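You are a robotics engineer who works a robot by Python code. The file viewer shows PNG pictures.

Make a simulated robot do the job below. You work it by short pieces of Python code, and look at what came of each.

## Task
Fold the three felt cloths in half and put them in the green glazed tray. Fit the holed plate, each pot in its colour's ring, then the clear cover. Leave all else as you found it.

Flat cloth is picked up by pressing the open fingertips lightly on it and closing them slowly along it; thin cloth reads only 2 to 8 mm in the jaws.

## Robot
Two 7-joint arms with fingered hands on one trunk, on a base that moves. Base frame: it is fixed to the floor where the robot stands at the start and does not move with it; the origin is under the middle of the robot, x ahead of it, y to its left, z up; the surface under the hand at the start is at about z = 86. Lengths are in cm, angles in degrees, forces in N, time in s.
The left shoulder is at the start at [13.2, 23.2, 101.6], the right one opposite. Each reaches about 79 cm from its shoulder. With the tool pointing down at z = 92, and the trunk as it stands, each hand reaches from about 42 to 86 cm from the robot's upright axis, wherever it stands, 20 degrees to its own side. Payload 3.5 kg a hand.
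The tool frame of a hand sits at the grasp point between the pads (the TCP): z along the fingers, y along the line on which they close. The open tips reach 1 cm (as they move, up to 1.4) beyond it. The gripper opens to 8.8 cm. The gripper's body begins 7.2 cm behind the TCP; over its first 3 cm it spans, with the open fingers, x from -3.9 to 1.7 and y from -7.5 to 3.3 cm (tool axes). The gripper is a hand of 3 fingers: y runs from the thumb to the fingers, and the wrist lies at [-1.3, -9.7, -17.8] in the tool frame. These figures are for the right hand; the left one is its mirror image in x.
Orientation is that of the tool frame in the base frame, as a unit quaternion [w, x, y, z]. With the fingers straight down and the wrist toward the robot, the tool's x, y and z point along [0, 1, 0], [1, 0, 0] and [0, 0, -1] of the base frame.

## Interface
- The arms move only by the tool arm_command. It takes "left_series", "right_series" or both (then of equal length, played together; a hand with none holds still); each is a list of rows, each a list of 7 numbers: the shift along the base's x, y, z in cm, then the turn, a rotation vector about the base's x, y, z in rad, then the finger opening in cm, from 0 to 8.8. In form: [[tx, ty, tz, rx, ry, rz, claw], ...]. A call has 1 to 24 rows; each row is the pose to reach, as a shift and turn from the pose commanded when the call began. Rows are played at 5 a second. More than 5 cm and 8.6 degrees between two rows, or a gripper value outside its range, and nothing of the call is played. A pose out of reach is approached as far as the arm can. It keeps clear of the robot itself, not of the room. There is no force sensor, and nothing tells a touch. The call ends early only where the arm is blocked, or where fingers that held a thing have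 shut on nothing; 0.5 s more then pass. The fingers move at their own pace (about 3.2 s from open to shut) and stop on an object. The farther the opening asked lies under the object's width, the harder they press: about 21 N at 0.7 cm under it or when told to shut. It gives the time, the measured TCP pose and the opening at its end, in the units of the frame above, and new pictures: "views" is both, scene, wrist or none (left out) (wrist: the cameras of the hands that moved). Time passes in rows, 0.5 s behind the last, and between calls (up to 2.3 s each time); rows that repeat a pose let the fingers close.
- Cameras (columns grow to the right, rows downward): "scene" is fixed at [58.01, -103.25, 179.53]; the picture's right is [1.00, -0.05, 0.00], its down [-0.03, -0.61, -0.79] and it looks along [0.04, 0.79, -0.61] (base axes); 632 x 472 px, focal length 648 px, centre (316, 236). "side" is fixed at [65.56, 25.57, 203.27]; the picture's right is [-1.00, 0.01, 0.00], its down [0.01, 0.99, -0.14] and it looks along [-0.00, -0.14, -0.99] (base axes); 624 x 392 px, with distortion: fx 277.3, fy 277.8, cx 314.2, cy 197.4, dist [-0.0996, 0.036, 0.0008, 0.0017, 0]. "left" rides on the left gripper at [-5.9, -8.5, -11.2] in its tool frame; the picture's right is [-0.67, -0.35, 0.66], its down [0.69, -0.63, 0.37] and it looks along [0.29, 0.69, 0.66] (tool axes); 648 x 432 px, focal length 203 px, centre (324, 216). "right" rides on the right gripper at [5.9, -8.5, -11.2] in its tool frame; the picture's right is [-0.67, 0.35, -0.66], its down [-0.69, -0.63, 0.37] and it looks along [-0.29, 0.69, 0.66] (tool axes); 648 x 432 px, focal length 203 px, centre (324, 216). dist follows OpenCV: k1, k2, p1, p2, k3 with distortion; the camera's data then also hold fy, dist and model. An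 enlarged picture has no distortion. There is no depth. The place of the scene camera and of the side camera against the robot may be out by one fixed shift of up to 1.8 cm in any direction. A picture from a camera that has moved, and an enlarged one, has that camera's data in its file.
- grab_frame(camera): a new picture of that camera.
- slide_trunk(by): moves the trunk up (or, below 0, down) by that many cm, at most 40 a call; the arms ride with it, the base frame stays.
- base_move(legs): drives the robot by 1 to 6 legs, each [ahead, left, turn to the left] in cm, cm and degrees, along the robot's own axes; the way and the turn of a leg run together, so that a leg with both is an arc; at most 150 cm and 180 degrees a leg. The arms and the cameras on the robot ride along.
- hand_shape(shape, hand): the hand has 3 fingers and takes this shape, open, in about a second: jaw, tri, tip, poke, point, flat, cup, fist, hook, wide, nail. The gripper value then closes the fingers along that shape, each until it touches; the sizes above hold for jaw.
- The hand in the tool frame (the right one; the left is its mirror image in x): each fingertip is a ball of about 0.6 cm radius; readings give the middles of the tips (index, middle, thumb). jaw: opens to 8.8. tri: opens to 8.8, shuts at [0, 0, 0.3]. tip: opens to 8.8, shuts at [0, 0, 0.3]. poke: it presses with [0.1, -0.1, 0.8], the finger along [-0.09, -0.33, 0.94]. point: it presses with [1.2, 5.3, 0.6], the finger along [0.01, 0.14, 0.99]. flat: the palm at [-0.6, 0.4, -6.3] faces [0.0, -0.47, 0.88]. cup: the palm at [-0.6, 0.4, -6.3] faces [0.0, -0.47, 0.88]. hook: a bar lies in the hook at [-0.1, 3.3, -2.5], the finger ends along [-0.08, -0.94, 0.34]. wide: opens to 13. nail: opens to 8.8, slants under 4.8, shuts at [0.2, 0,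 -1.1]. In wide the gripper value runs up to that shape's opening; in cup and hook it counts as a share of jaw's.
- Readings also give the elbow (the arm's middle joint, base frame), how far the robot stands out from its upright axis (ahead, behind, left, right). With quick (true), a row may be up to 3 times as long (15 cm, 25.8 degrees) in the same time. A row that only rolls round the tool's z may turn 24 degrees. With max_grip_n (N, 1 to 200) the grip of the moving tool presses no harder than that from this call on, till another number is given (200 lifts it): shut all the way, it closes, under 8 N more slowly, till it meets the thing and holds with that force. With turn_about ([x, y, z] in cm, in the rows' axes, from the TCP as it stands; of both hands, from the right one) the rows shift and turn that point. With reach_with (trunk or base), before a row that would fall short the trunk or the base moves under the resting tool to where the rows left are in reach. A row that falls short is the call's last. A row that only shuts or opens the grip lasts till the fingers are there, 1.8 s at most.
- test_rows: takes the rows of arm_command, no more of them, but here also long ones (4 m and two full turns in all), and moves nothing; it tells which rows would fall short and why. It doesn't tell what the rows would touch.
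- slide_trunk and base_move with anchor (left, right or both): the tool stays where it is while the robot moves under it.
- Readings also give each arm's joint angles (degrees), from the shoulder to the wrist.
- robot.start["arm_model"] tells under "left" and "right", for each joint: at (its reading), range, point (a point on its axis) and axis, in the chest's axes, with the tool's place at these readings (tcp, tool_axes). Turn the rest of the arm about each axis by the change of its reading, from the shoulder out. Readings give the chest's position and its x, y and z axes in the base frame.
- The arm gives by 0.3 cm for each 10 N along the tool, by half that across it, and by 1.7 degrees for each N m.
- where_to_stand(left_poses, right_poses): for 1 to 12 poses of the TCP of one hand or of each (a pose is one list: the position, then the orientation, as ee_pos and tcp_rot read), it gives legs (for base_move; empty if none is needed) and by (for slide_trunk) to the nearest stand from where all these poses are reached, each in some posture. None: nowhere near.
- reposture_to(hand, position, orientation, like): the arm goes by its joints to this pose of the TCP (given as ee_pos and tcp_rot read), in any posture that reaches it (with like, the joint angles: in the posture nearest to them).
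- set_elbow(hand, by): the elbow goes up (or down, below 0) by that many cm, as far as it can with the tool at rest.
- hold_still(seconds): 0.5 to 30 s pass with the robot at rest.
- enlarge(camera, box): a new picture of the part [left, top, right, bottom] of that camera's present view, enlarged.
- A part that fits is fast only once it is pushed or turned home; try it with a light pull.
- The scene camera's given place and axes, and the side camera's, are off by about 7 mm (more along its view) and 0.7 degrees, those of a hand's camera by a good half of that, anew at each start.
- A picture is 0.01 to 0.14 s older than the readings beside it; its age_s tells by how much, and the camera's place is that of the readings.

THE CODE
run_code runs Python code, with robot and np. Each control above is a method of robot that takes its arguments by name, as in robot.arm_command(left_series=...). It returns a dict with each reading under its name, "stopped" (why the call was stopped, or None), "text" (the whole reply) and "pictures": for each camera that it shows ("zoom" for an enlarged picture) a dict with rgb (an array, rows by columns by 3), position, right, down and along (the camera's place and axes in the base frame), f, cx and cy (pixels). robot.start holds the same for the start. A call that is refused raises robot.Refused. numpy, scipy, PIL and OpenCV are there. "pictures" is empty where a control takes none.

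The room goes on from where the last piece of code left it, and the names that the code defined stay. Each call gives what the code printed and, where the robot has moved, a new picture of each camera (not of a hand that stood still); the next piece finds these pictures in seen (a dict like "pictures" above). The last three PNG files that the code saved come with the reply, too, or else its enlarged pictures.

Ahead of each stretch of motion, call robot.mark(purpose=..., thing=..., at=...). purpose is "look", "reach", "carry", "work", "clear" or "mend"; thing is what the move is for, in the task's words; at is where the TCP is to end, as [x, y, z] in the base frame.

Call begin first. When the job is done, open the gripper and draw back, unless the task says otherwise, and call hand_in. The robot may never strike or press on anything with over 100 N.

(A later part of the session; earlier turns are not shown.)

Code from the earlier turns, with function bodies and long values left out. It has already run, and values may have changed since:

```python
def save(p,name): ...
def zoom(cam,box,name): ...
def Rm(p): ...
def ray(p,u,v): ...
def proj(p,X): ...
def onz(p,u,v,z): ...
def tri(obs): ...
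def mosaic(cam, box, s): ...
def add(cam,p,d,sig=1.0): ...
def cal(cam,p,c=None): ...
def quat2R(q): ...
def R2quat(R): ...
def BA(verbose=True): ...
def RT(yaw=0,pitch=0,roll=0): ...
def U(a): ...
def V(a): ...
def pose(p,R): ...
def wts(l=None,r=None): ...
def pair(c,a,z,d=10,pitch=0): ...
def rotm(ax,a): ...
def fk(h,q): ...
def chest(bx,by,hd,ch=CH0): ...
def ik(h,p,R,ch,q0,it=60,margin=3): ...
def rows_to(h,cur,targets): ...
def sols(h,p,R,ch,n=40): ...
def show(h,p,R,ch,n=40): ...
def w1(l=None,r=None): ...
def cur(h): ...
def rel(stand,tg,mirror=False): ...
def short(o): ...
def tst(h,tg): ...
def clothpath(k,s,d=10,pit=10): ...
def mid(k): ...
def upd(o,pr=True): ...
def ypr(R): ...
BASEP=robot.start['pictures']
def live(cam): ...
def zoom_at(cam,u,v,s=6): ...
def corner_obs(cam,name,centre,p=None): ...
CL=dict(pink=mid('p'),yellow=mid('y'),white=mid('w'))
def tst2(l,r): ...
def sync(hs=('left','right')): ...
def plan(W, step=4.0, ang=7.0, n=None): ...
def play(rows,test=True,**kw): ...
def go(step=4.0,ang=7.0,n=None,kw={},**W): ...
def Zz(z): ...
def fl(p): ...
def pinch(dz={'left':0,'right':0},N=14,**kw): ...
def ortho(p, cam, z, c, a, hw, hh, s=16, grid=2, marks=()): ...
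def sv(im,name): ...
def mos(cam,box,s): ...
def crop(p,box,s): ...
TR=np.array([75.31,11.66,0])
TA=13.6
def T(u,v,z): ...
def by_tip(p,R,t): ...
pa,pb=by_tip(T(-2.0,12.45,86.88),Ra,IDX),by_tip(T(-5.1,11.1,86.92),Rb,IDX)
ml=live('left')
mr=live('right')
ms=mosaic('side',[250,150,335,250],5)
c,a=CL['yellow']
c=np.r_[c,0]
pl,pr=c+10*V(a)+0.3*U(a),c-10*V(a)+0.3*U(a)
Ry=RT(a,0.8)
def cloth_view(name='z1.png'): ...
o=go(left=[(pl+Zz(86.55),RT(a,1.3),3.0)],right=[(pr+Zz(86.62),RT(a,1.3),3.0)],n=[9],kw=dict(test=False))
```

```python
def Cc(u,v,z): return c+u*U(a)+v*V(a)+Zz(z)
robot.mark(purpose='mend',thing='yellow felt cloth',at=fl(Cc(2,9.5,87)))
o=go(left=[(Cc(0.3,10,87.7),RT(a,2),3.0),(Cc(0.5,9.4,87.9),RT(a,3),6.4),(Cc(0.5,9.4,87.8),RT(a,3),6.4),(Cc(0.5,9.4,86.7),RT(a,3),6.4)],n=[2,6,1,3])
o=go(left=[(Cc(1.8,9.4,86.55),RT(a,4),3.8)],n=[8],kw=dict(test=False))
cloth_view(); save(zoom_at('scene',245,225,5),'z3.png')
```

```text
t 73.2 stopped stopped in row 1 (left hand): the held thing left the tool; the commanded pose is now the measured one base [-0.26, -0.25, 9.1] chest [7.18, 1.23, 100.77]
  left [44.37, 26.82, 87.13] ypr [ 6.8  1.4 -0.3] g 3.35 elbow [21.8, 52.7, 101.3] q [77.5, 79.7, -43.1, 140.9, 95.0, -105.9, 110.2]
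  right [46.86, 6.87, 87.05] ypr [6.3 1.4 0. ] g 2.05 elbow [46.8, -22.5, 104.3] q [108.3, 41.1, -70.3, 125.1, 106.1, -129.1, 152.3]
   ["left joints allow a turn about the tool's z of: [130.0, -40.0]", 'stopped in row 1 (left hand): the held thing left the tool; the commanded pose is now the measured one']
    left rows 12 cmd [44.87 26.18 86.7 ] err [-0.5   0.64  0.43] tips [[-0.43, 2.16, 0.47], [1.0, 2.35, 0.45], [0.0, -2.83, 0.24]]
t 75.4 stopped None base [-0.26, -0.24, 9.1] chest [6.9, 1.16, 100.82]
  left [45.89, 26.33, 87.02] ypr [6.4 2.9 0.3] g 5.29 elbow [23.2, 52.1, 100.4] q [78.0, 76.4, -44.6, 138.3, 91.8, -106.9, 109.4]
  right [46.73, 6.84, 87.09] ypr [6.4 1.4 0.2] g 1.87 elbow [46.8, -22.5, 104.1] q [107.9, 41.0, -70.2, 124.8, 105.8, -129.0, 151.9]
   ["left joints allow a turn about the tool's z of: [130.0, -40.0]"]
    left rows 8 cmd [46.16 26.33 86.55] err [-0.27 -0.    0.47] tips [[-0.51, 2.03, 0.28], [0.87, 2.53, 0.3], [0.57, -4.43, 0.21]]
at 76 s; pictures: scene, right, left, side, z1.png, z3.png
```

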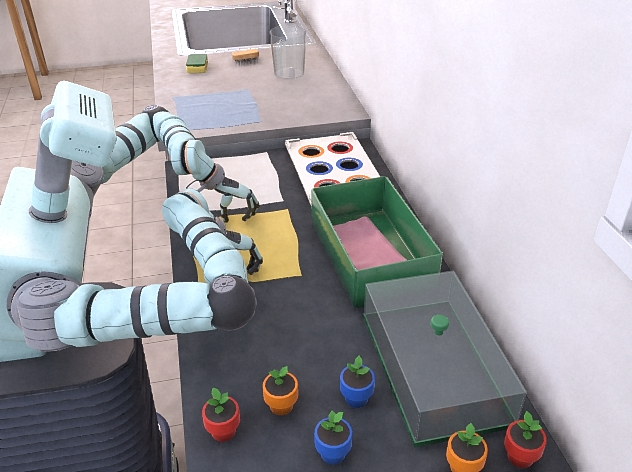

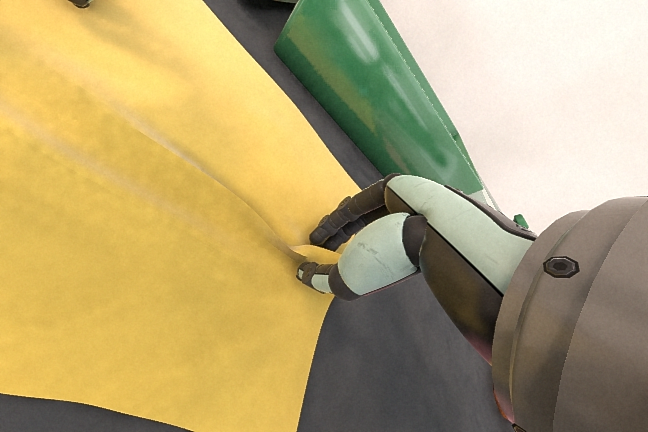

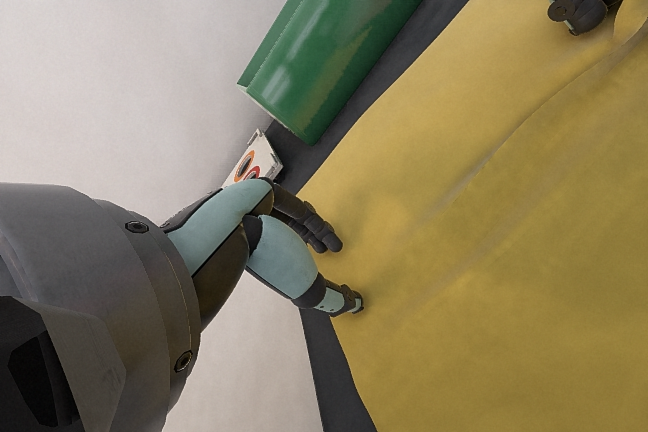

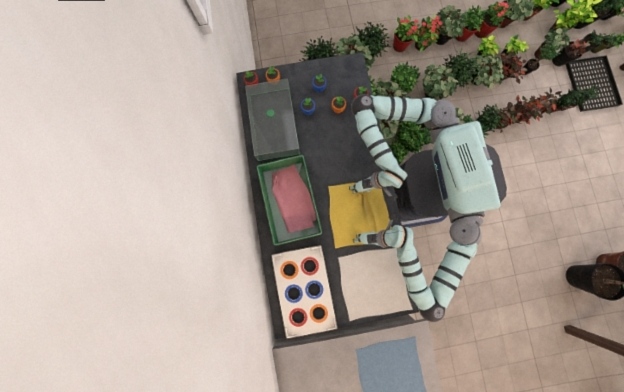

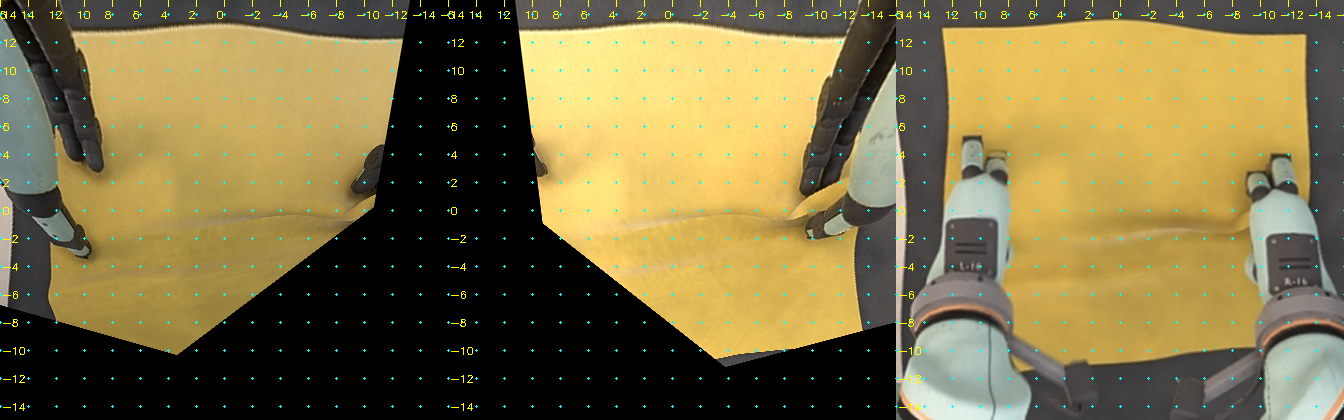

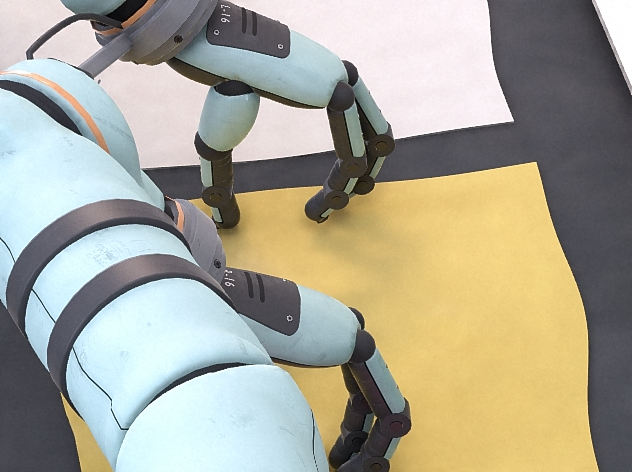

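```python
robot.mark(purpose='work',thing='yellow felt cloth',at=fl(Cc(0.8,9.4,87)))
o=go(left=[(Cc(0.8,9.4,86.74),RT(a,0.7),5.3),(Cc(0.8,9.4,86.72),RT(a,0.7),2.4)],n=[4,12],kw=dict(test=False))
cloth_view(); save(zoom_at('scene',245,225,5),'z3.png')
```

```text
t 80.0 stopped None base [-0.25, -0.24, 9.1] chest [7.13, 1.2, 100.79]
  left [45.21, 26.2, 86.81] ypr [6.5 1.1 0.1] g 1.76 elbow [23.1, 52.1, 100.7] q [78.7, 77.0, -44.8, 139.0, 94.5, -107.3, 110.4]
  right [46.81, 6.83, 87.09] ypr [6.5 1.4 0. ] g 1.98 elbow [46.8, -22.5, 104.3] q [108.2, 41.1, -70.2, 125.1, 106.1, -129.0, 152.2]
   ["left joints allow a turn about the tool's z of: [130.0, -40.0]"]
    left rows 16 cmd [45.16 26.22 86.72] err [ 0.05 -0.02  0.09] tips [[-0.4, 1.02, 0.07], [0.94, 1.4, 0.13], [-0.1, -0.27, -0.12]]
at 80 s; pictures: scene, left, side, z1.png, z3.png
```

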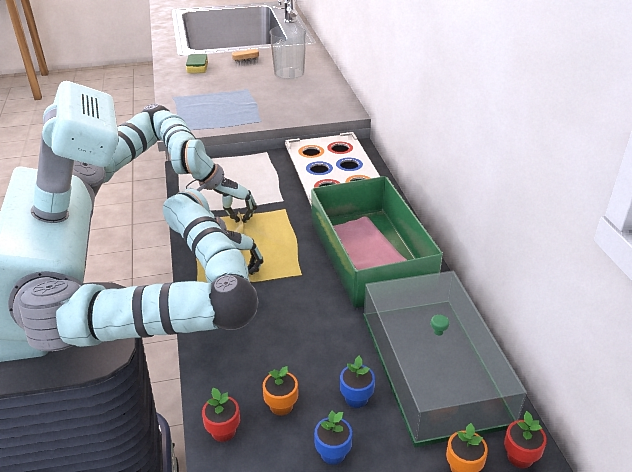

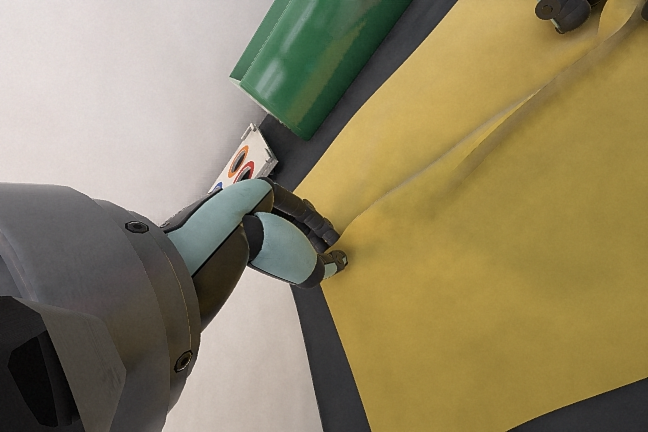

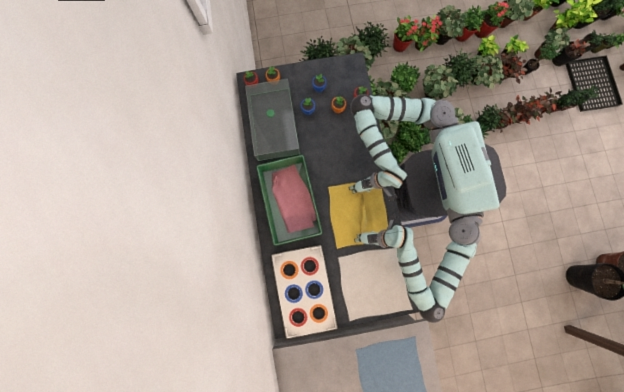

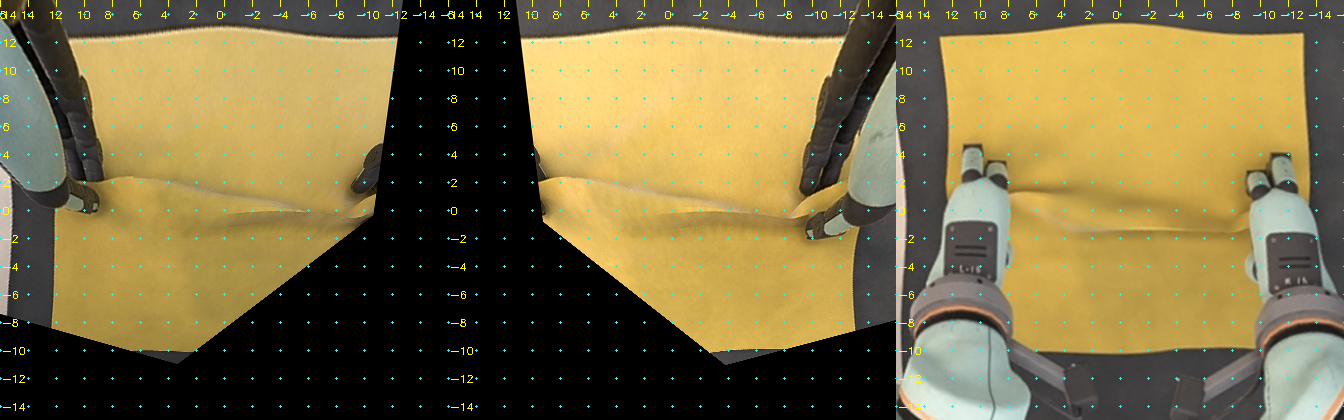

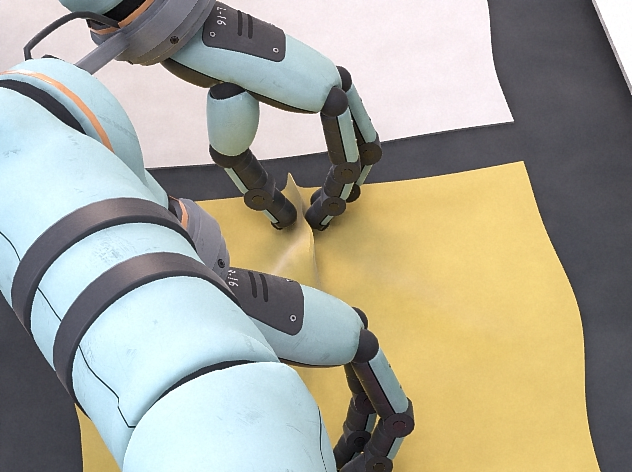

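```python
robot.mark(purpose='mend',thing='yellow felt cloth',at=fl(Cc(-0.2,-10,87)))
Lh=lambda g:(Cc(0.8,9.4,86.65),RT(a,0.7),g)
o=go(left=[Lh(1.6),Lh(0),Lh(0),Lh(0)],
     right=[(Cc(1.1,-10,87.8),RT(a,0),3.6),(Cc(1.9,-10,87.9),RT(a,-2),4.2),(Cc(1.9,-10,87.8),RT(a,-2.3),4.2),(Cc(1.9,-10,86.72),RT(a,-2.3),4.2)],n=[2,4,2,3],kw=dict(test=False))
if o and not o['stopped']:
    o=go(right=[(Cc(-0.2,-10,86.62),RT(a,-1.3),0.0),(Cc(-0.2,-10,86.62),RT(a,-1.3),0.0)],n=[13,2],kw=dict(test=False))
cloth_view(); save(zoom_at('scene',250,240,4),'z3.png')
```

```text
t 83.7 stopped None base [-0.26, -0.25, 9.1] chest [7.02, 1.22, 100.81]
  left [45.15, 26.29, 86.91] ypr [6.6 1.1 0. ] g 0.14 elbow [23.0, 52.2, 100.8] q [78.6, 77.1, -44.7, 138.9, 94.5, -107.2, 110.3]
  right [48.5, 7.09, 87.13] ypr [ 6.5 -1.7  0.3] g 4.07 elbow [46.8, -23.1, 103.3] q [105.9, 41.5, -67.5, 120.3, 105.4, -126.3, 144.7]
   ["left joints allow a turn about the tool's z of: [130.0, -40.0]", "right joints allow a turn about the tool's z of: [70.0, -150.0]"]
    left rows 11 cmd [45.16 26.22 86.65] err [-0.01  0.07  0.26] tips [[-1.06, 0.45, 0.18], [0.99, 0.42, 0.08], [-0.23, -0.22, 0.12]]
    right rows 11 cmd [48.53  7.08 86.72] err [-0.03  0.01  0.41] tips [[0.54, 2.56, 0.3], [-0.91, 2.64, 0.26], [-0.04, -2.7, 0.23]]
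t 87.3 stopped None base [-0.26, -0.25, 9.1] chest [7.02, 1.14, 100.9]
  left [45.18, 26.17, 86.98] ypr [6.6 1.2 0. ] g 0.11 elbow [23.0, 52.1, 100.8] q [78.5, 77.0, -44.8, 138.9, 94.4, -107.2, 110.3]
  right [46.63, 6.73, 87.22] ypr [ 6.3 -0.8  0.2] g 0.5 elbow [46.7, -22.8, 104.3] q [107.7, 41.4, -69.2, 124.1, 107.5, -127.9, 150.5]
   ["right joints allow a turn about the tool's z of: [70.0, -150.0]"]
    right rows 15 cmd [46.44  6.83 86.62] err [ 0.19 -0.1   0.6 ] tips [[0.98, 0.43, 0.21], [-1.03, 0.9, 0.27], [0.0, -0.31, 0.02]]
at 87 s; pictures: scene, right, left, side, z1.png, z3.png
```

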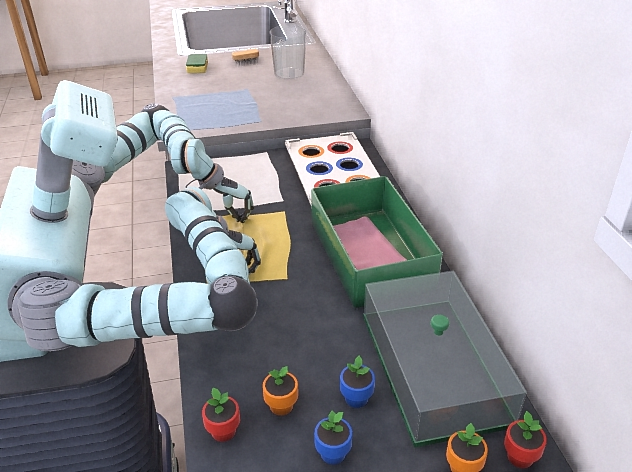

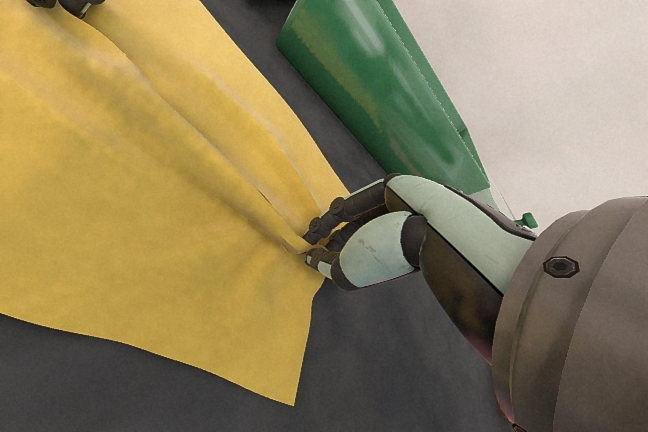

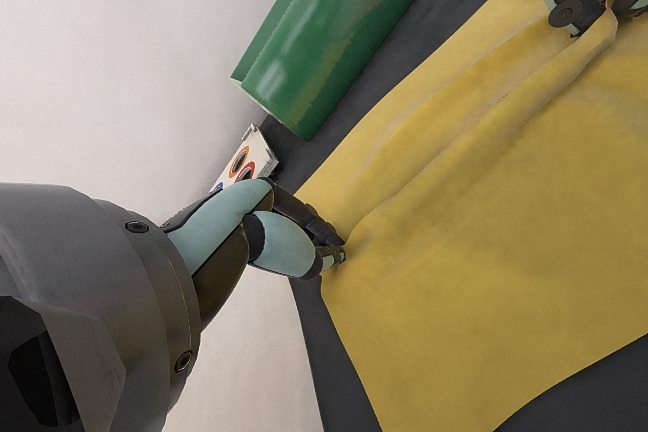

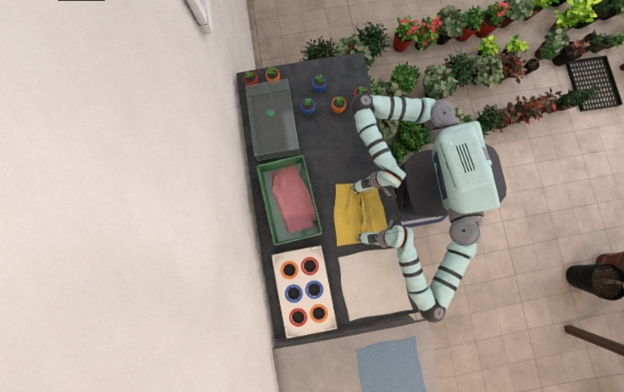

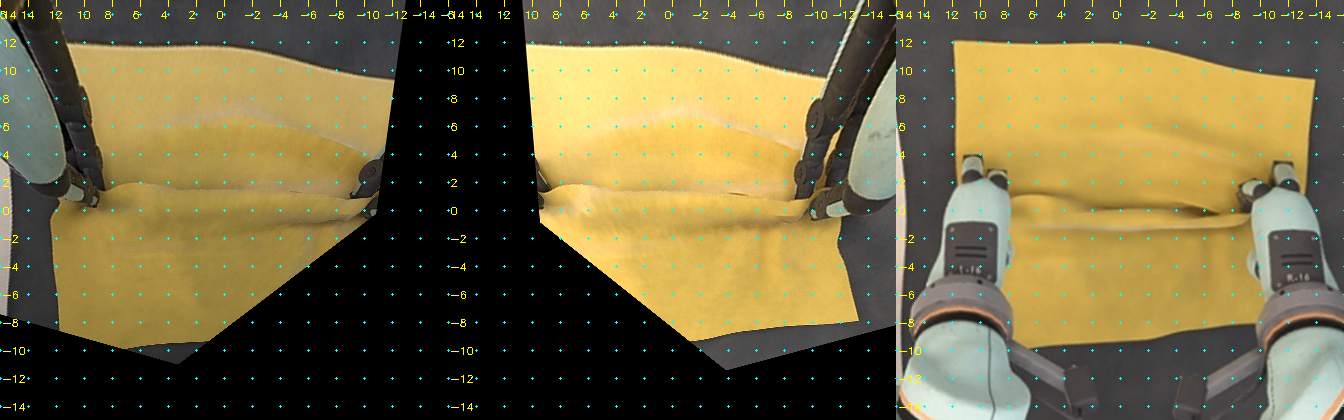

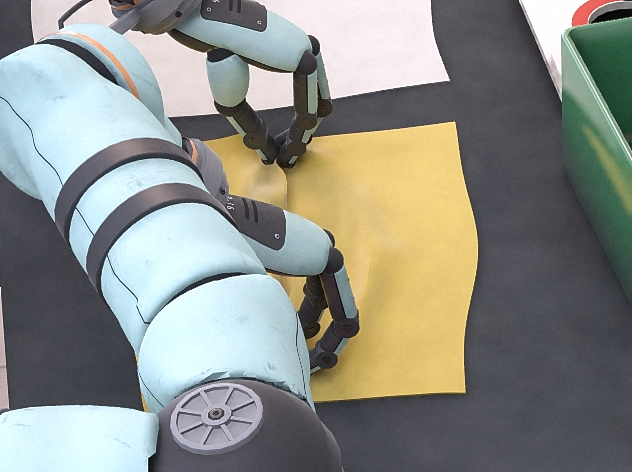

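```python
save(zoom_at('left',335,255,5),'z1.png'); save(zoom_at('right',60,30,5),'z2.png'); save(zoom_at('scene',242,218,6),'z3.png')
o=upd(robot.test_rows(left_series=[[0,0,0,0,0,0,0]]),False); print(o['text'])
```

```text
every row is in reach
left fingertips at the last pose, as now bent (base frame): [[46.0, 25.7, 86.3], [45.7, 27.1, 86.4], [45.1, 26.0, 86.4]]
at 87 s; pictures: scene, side, z1.png, z2.png, z3.png
```

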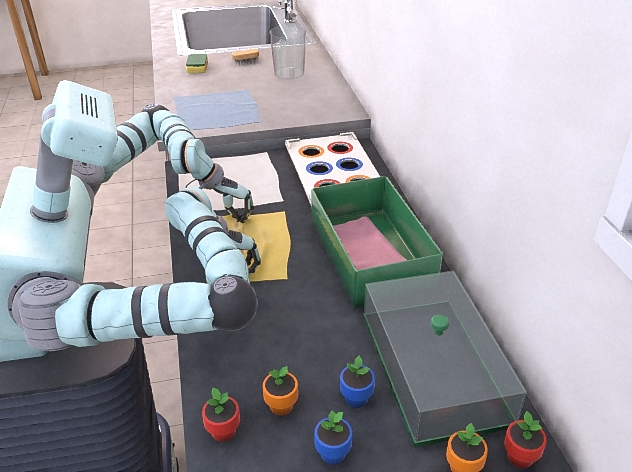

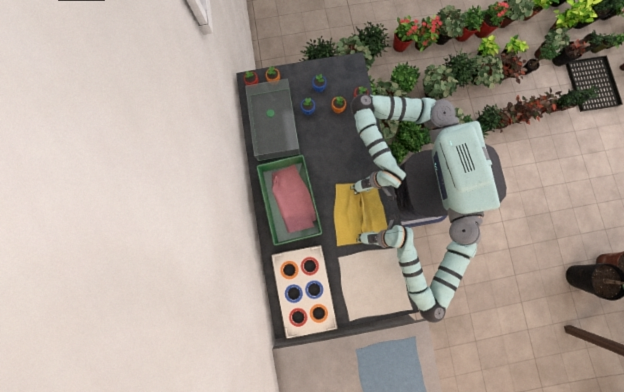

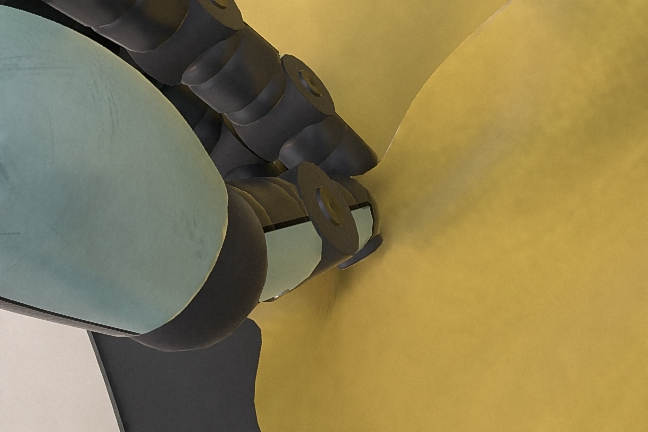

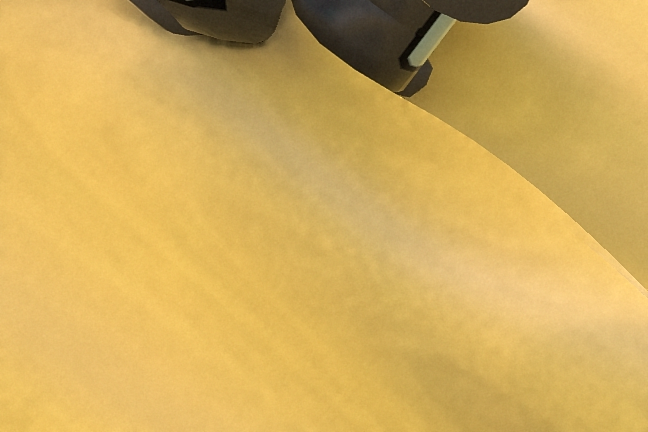

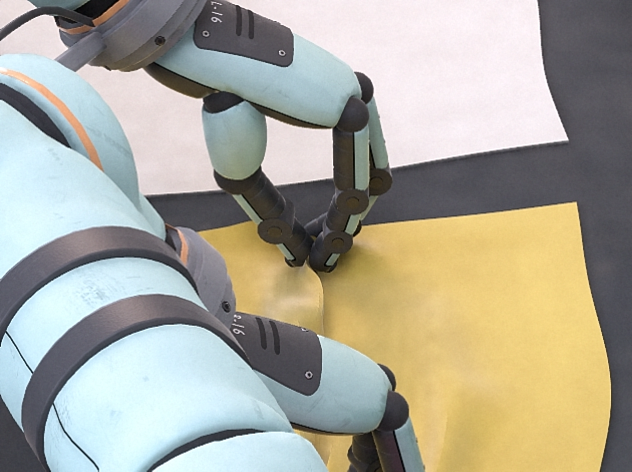

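```python
robot.mark(purpose='work',thing='yellow felt cloth',at=fl(Cc(5,9.4,103)))
o=go(left=[(Cc(0.8,9.3,91.0),RT(a,1),0)],right=[(Cc(0.1,-10,90.2),RT(a,0),0)],n=[4],kw=dict(test=False))
save(zoom_at('scene',250,230,4),'z3.png')
```

```text
t 89.3 stopped None base [-0.26, -0.25, 9.1] chest [7.15, 1.22, 100.87]
  left [45.37, 26.05, 90.85] ypr [6.5 0.9 0. ] g 0.11 elbow [23.4, 51.8, 103.3] q [86.0, 78.2, -44.1, 137.0, 103.6, -110.1, 110.6]
  right [46.79, 6.8, 90.45] ypr [ 6.3 -0.1 -0.1] g 0.11 elbow [46.3, -22.8, 107.2] q [113.1, 42.8, -68.4, 123.3, 112.6, -127.9, 149.9]
   ["left joints allow a turn about the tool's z of: [120.0, -40.0]", "right joints allow a turn about the tool's z of: [60.0, -150.0]"]
    left rows 4 cmd [45.18 26.12 91.  ] err [ 0.19 -0.07 -0.15] tips [[-0.5, 0.6, 0.29], [0.95, 0.53, 0.21], [-0.05, -0.22, 0.08]]
    right rows 4 cmd [46.74  6.87 90.2 ] err [ 0.05 -0.07  0.25] tips [[0.65, 0.49, 0.3], [-0.89, 0.81, 0.33], [-0.26, -0.19, 0.05]]
at 90 s; pictures: scene, right, left, side, z3.png
```

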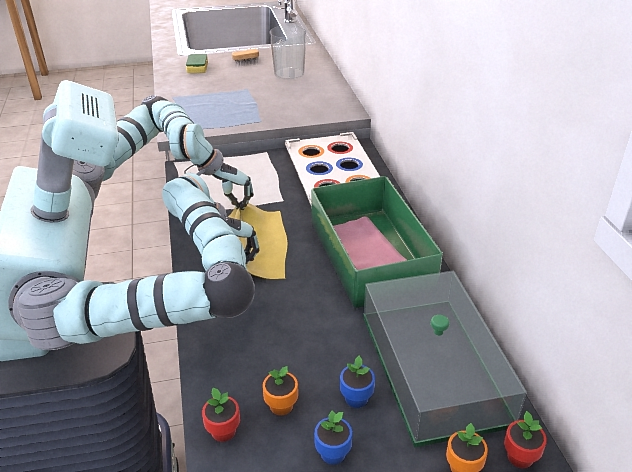

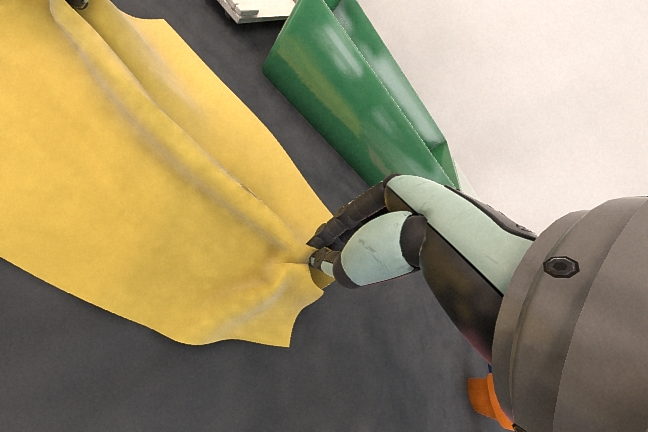

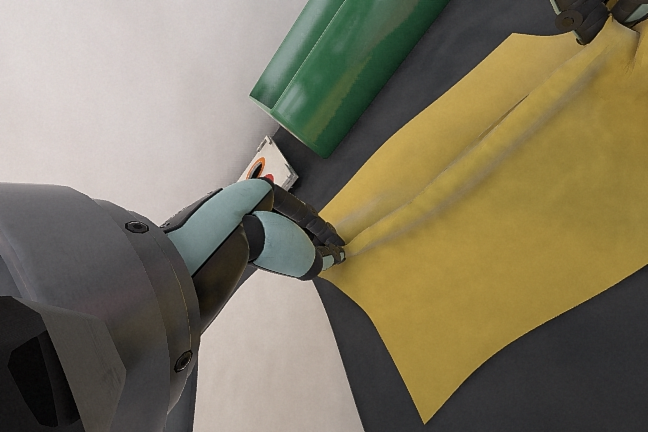

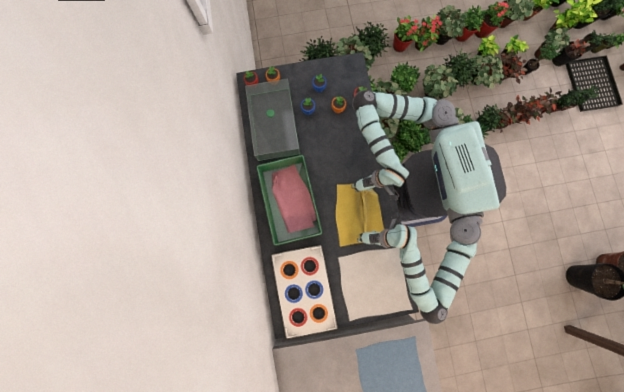

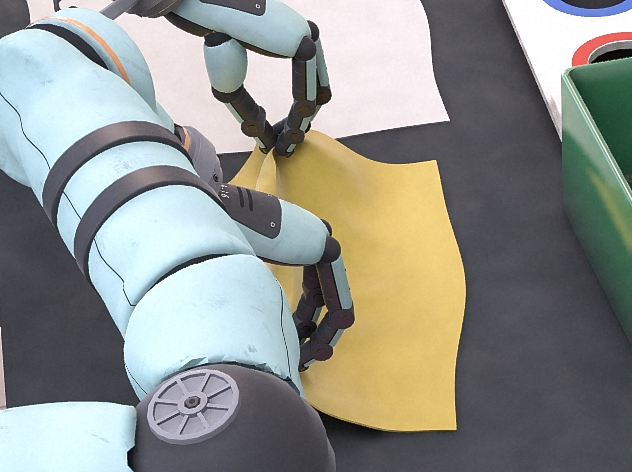

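```python
o=go(left=[(Cc(1.2,9.3,98),RT(a,3),0),(T(-20,10.6,104.5),RT(11,9),0)],right=[(Cc(0.6,-10,96),RT(a,3),0),(T(-20,-8.6,102.3),RT(11,9),0)],step=[2.5,3])
save(zoom_at('scene',280,215,3),'z3.png')
```

```text
t 92.6 stopped None base [-0.26, -0.25, 9.1] chest [7.21, 1.15, 100.83]
  left [53.56, 17.08, 104.38] ypr [11.1  9.2  0.2] g 0.11 elbow [32.7, 41.7, 111.1] q [116.9, 56.9, -55.4, 111.9, 112.7, -126.9, 122.2]
  right [57.96, -1.47, 102.54] ypr [10.5  9.2  0. ] g 0.07 elbow [44.8, -30.9, 106.3] q [105.2, 56.6, -44.6, 113.1, 107.7, -128.4, 114.3]
   ["left joints allow a turn about the tool's z of: [120.0, -80.0]", "right joints allow a turn about the tool's z of: [80.0, -120.0]"]
    left rows 8 cmd [ 53.38  17.26 104.5 ] err [ 0.18 -0.18 -0.12] tips [[-0.5, 0.6, 0.29], [0.88, 0.42, 0.14], [-0.05, -0.22, 0.08]]
    right rows 8 cmd [ 57.89  -1.4  102.3 ] err [ 0.07 -0.07  0.24] tips [[0.42, 0.5, 0.34], [-0.89, 0.81, 0.33], [-0.32, -0.22, 0.0]]
at 93 s; pictures: scene, right, left, side, z3.png
```

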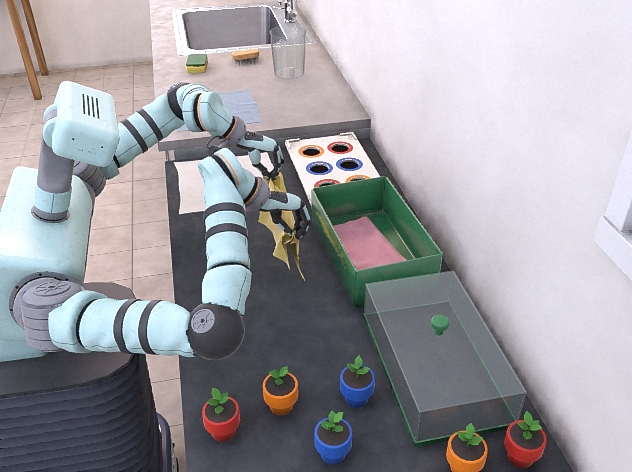

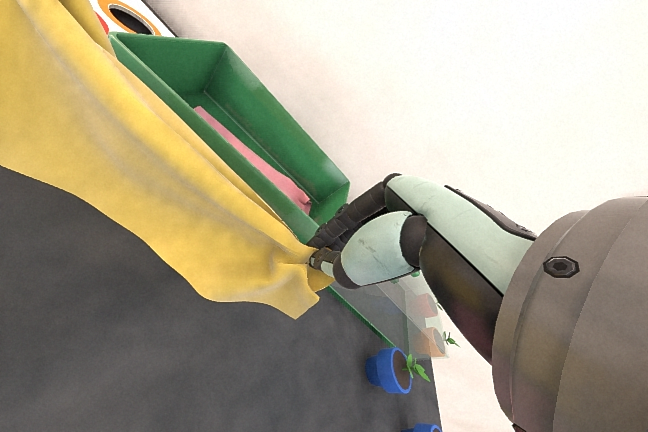

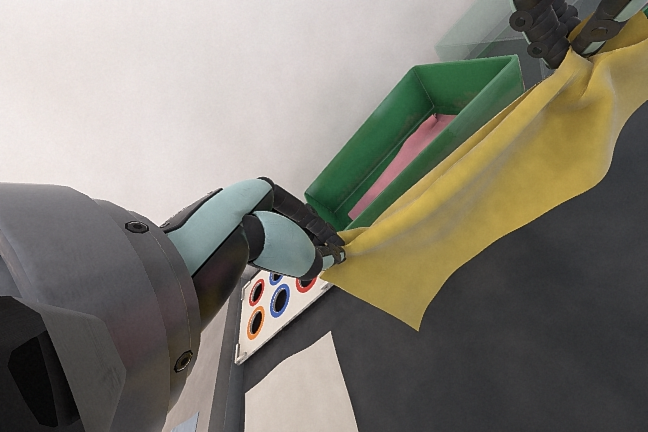

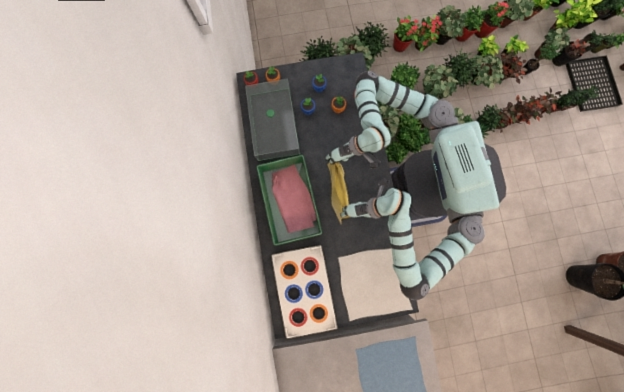

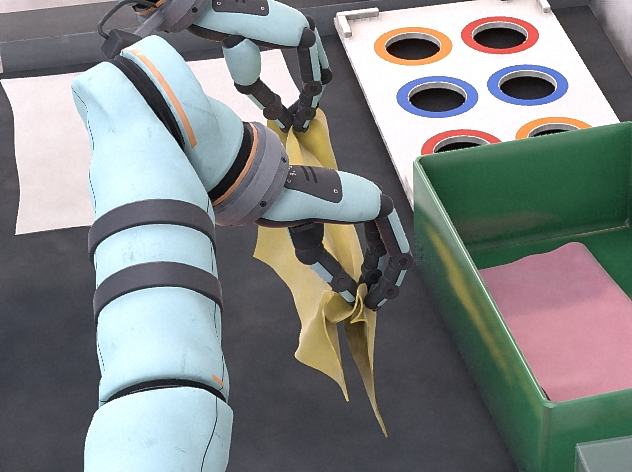

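```python
sc,rr,ll,sd=[cal(k,seen[k]) for k in('scene','right','left','side')]
for n,h,ob in[('nearR','right',[(sc,290,270),(rr,295,320)]),('nearL','left',[(sc,259,222),(ll,419,331)])]:
    X,e=tri(ob); d=X-cur(h)[0]; print(n,X,e,'rel',d@U(TA),d@V(TA),d[2])
robot.mark(purpose='carry',thing='yellow felt cloth',at=fl(T(5,9.7,88.8)))
vl,vr=9.9,-9.45
o=go(left =[(T(-12.5,vl+.2,104.5),RT(TA,12),0),(T(-5.2,vl,101.6),RT(TA,14),0),(T(-0.8,vl,95.6),RT(TA,13),0),(T(2.6,vl,91.0),RT(TA,11),0),(T(5.0,vl,88.9),RT(TA,9),0)],
     right=[(T(-12.5,vr+.2,102.3),RT(TA,12),0),(T(-5.9,vr,99.8),RT(TA,12),0),(T(-2.0,vr,94.6),RT(TA,10),0),(T(1.2,vr,90.4),RT(TA,7),0),(T(3.4,vr,88.6),RT(TA,4),0)],step=[3,3,2.5,2,1.3])
def tray_view(z=87.0):
    ml=live('left'); mr=live('right'); ms=mosaic('side',[250,150,335,250],5)
    sv(np.hstack([ortho(ml,'left',z,TR,TA,17,11,s=18),ortho(mr,'right',z,TR,TA,17,11,s=18)]),'z1.png'); sv(ortho(ms,'side',z,TR,TA,18,12,s=22),'z2.png')
tray_view()
```

```text
nearR [56.98 -5.5  96.39] [0.05 0.05] rel -1.9013502542723175 -3.686562933574856 -6.146775698398727
nearL [50.19 17.94 91.55] [0.03 0.03] rel -3.075722192055357 1.630481426021835 -12.833935238558837
t 97.4 stopped None base [-0.26, -0.25, 9.1] chest [7.38, 1.19, 100.66]
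  left [77.99, 22.39, 88.79] ypr [13.5  9.2  0.1] g 0.11 elbow [38.9, 31.5, 100.2] q [102.4, 29.7, -52.9, 48.1, 64.9, -79.6, 67.7]
  right [81.09, 3.32, 88.86] ypr [13.2  4.1  0.3] g 0.07 elbow [46.6, -15.9, 100.3] q [102.8, 25.4, -41.5, 38.3, 67.1, -79.6, 48.9]
   ["left joints allow a turn about the tool's z of: [50.0, -30.0]", "right joints allow a turn about the tool's z of: [30.0, -30.0]"]
    left rows 15 cmd [77.84 22.46 88.9 ] err [ 0.15 -0.07 -0.11] tips [[-0.5, 0.6, 0.29], [0.88, 0.42, 0.14], [-0.05, -0.22, 0.08]]
    right rows 15 cmd [80.84  3.27 88.6 ] err [0.25 0.05 0.26] tips [[0.42, 0.5, 0.34], [-0.89, 0.81, 0.33], [-0.32, -0.22, 0.0]]
at 97 s; pictures: scene, right, left, side, z1.png, z2.png
```

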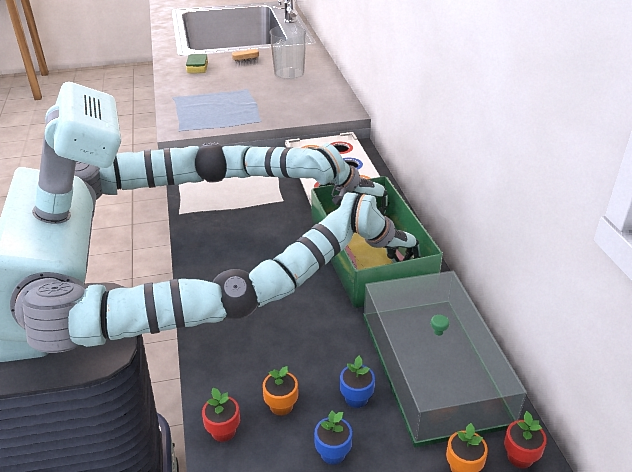

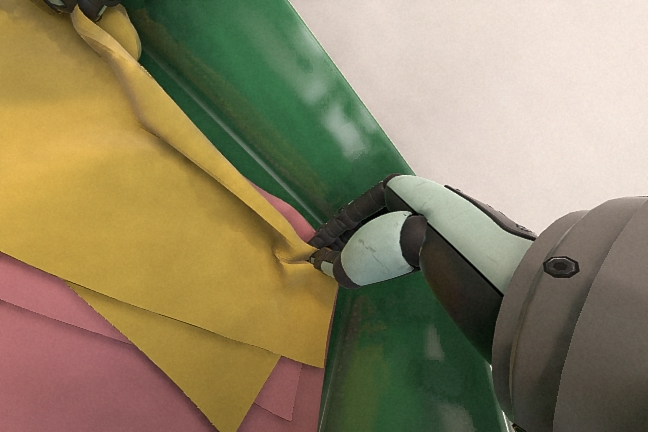

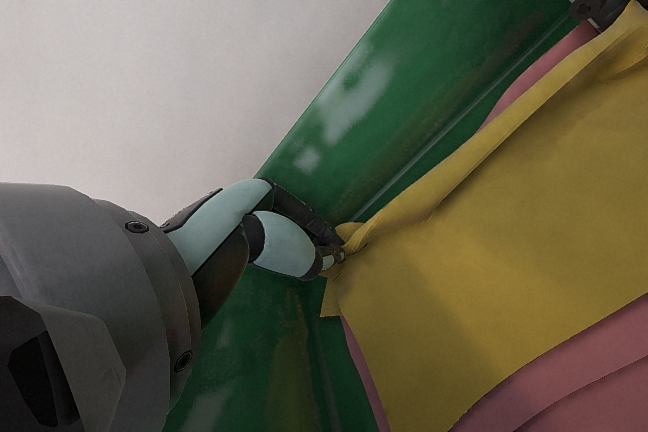

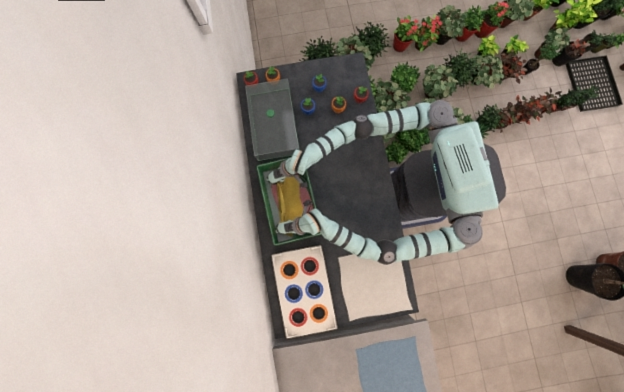

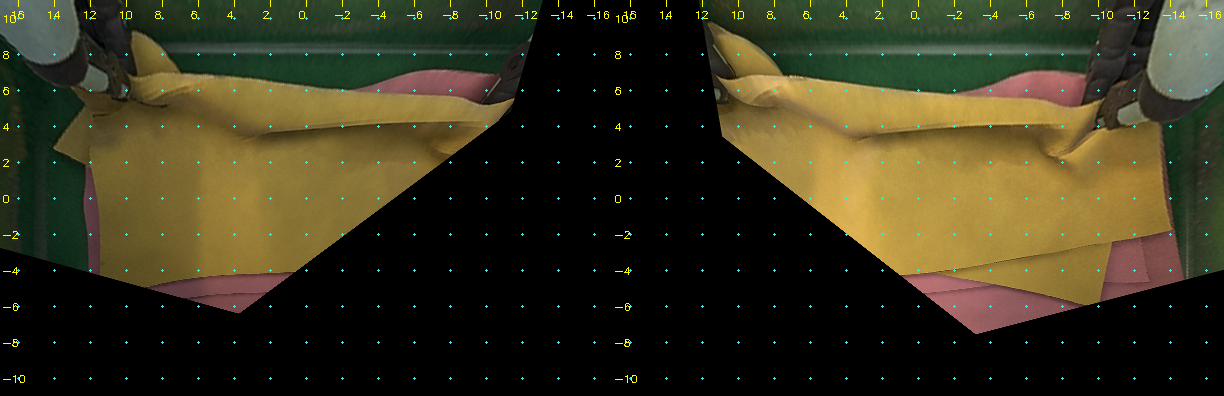

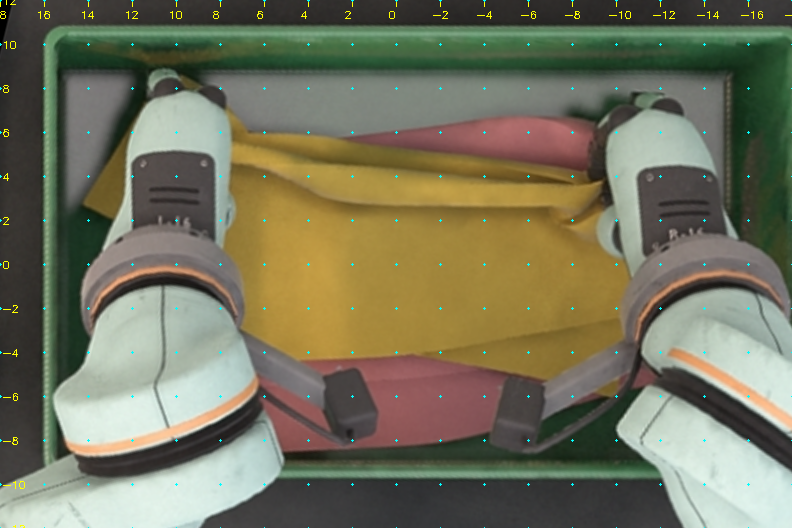

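```python
robot.mark(purpose='mend',thing='yellow felt cloth',at=fl(T(-6,9.8,103)))
vl,vr=9.85,-9.4
o=go(left =[(T(3,vl,95),RT(TA,11),0),(T(-2,vl,101),RT(TA,11),0),(T(-6.0,vl,103.3),RT(TA,8),0)],
     right=[(T(1,vr,93),RT(TA,6),0),(T(-3,vr,97.3),RT(TA,5),0),(T(-6.0,vr,99.0),RT(TA,3),0)],step=[2.5,2.5,2])
save(zoom_at('scene',345,215,4),'z3.png'); save(zoom_at('side',305,198,4),'z2.png')
```

```text
t 99.9 stopped None base [-0.26, -0.25, 9.1] chest [7.26, 1.16, 100.85]
  left [67.2, 19.7, 103.14] ypr [13.4  8.1 -0.2] g 0.11 elbow [37.0, 36.4, 106.3] q [109.5, 42.0, -47.7, 78.3, 89.0, -115.8, 92.8]
  right [71.82, 1.07, 99.19] ypr [13.3  3.4 -0.1] g 0.07 elbow [46.9, -22.7, 101.8] q [101.0, 38.2, -36.4, 73.7, 84.7, -113.4, 75.7]
   ["left joints allow a turn about the tool's z of: [90.0, -70.0]", "right joints allow a turn about the tool's z of: [70.0, -70.0]"]
    left rows 10 cmd [ 67.16  19.82 103.3 ] err [ 0.04 -0.12 -0.16] tips [[-0.5, 0.6, 0.29], [0.88, 0.42, 0.14], [-0.05, -0.22, 0.08]]
    right rows 10 cmd [71.69  1.11 99.  ] err [ 0.13 -0.04  0.19] tips [[0.42, 0.5, 0.34], [-0.89, 0.81, 0.33], [-0.32, -0.22, 0.0]]
at 101 s; pictures: scene, right, left, side, z3.png, z2.png
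```

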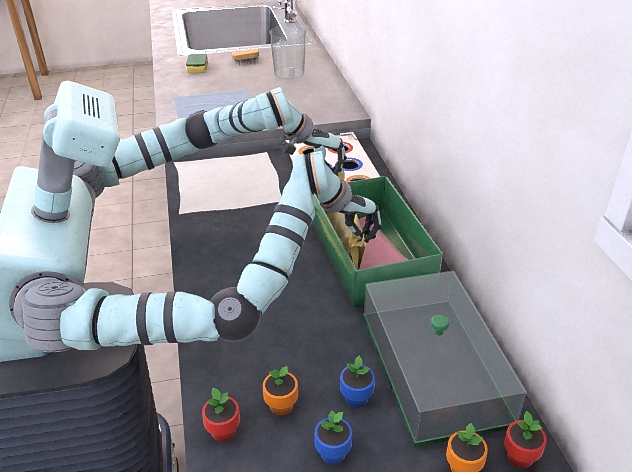

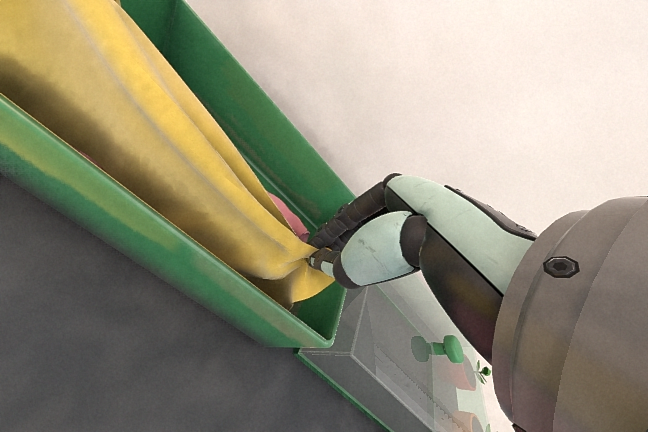

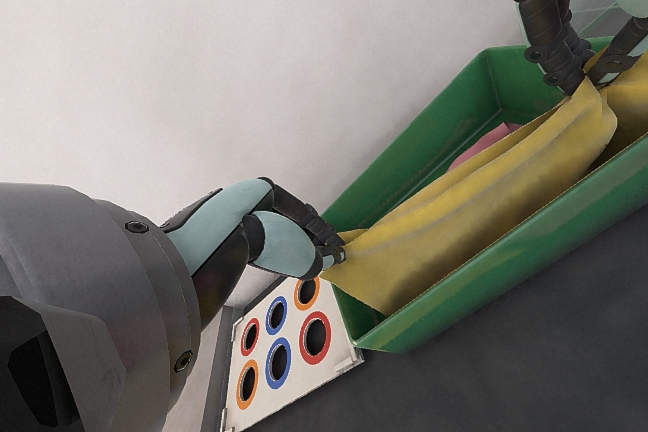

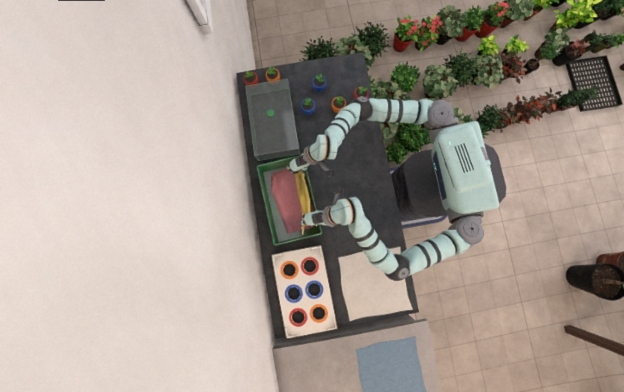

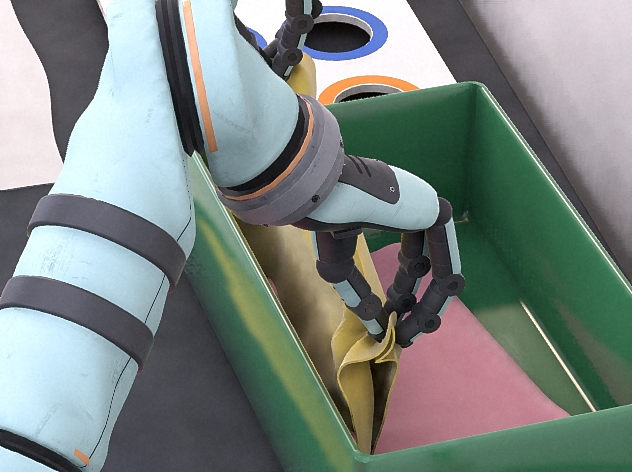

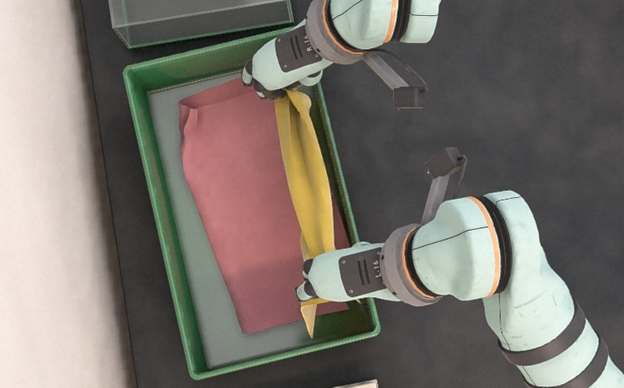

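```python
ms=mosaic('side',[265,150,335,250],6); sv(ortho(ms,'side',92,TR,TA,18,12,s=28,grid=1),'z2.png')
zl=zoom_at('left',345,270,3); save(zl,'z1.png'); zs=zoom_at('scene',340,180,6); save(zs,'z3.png')
```

```text
at 101 s; pictures: z2.png, z1.png, z3.png
```

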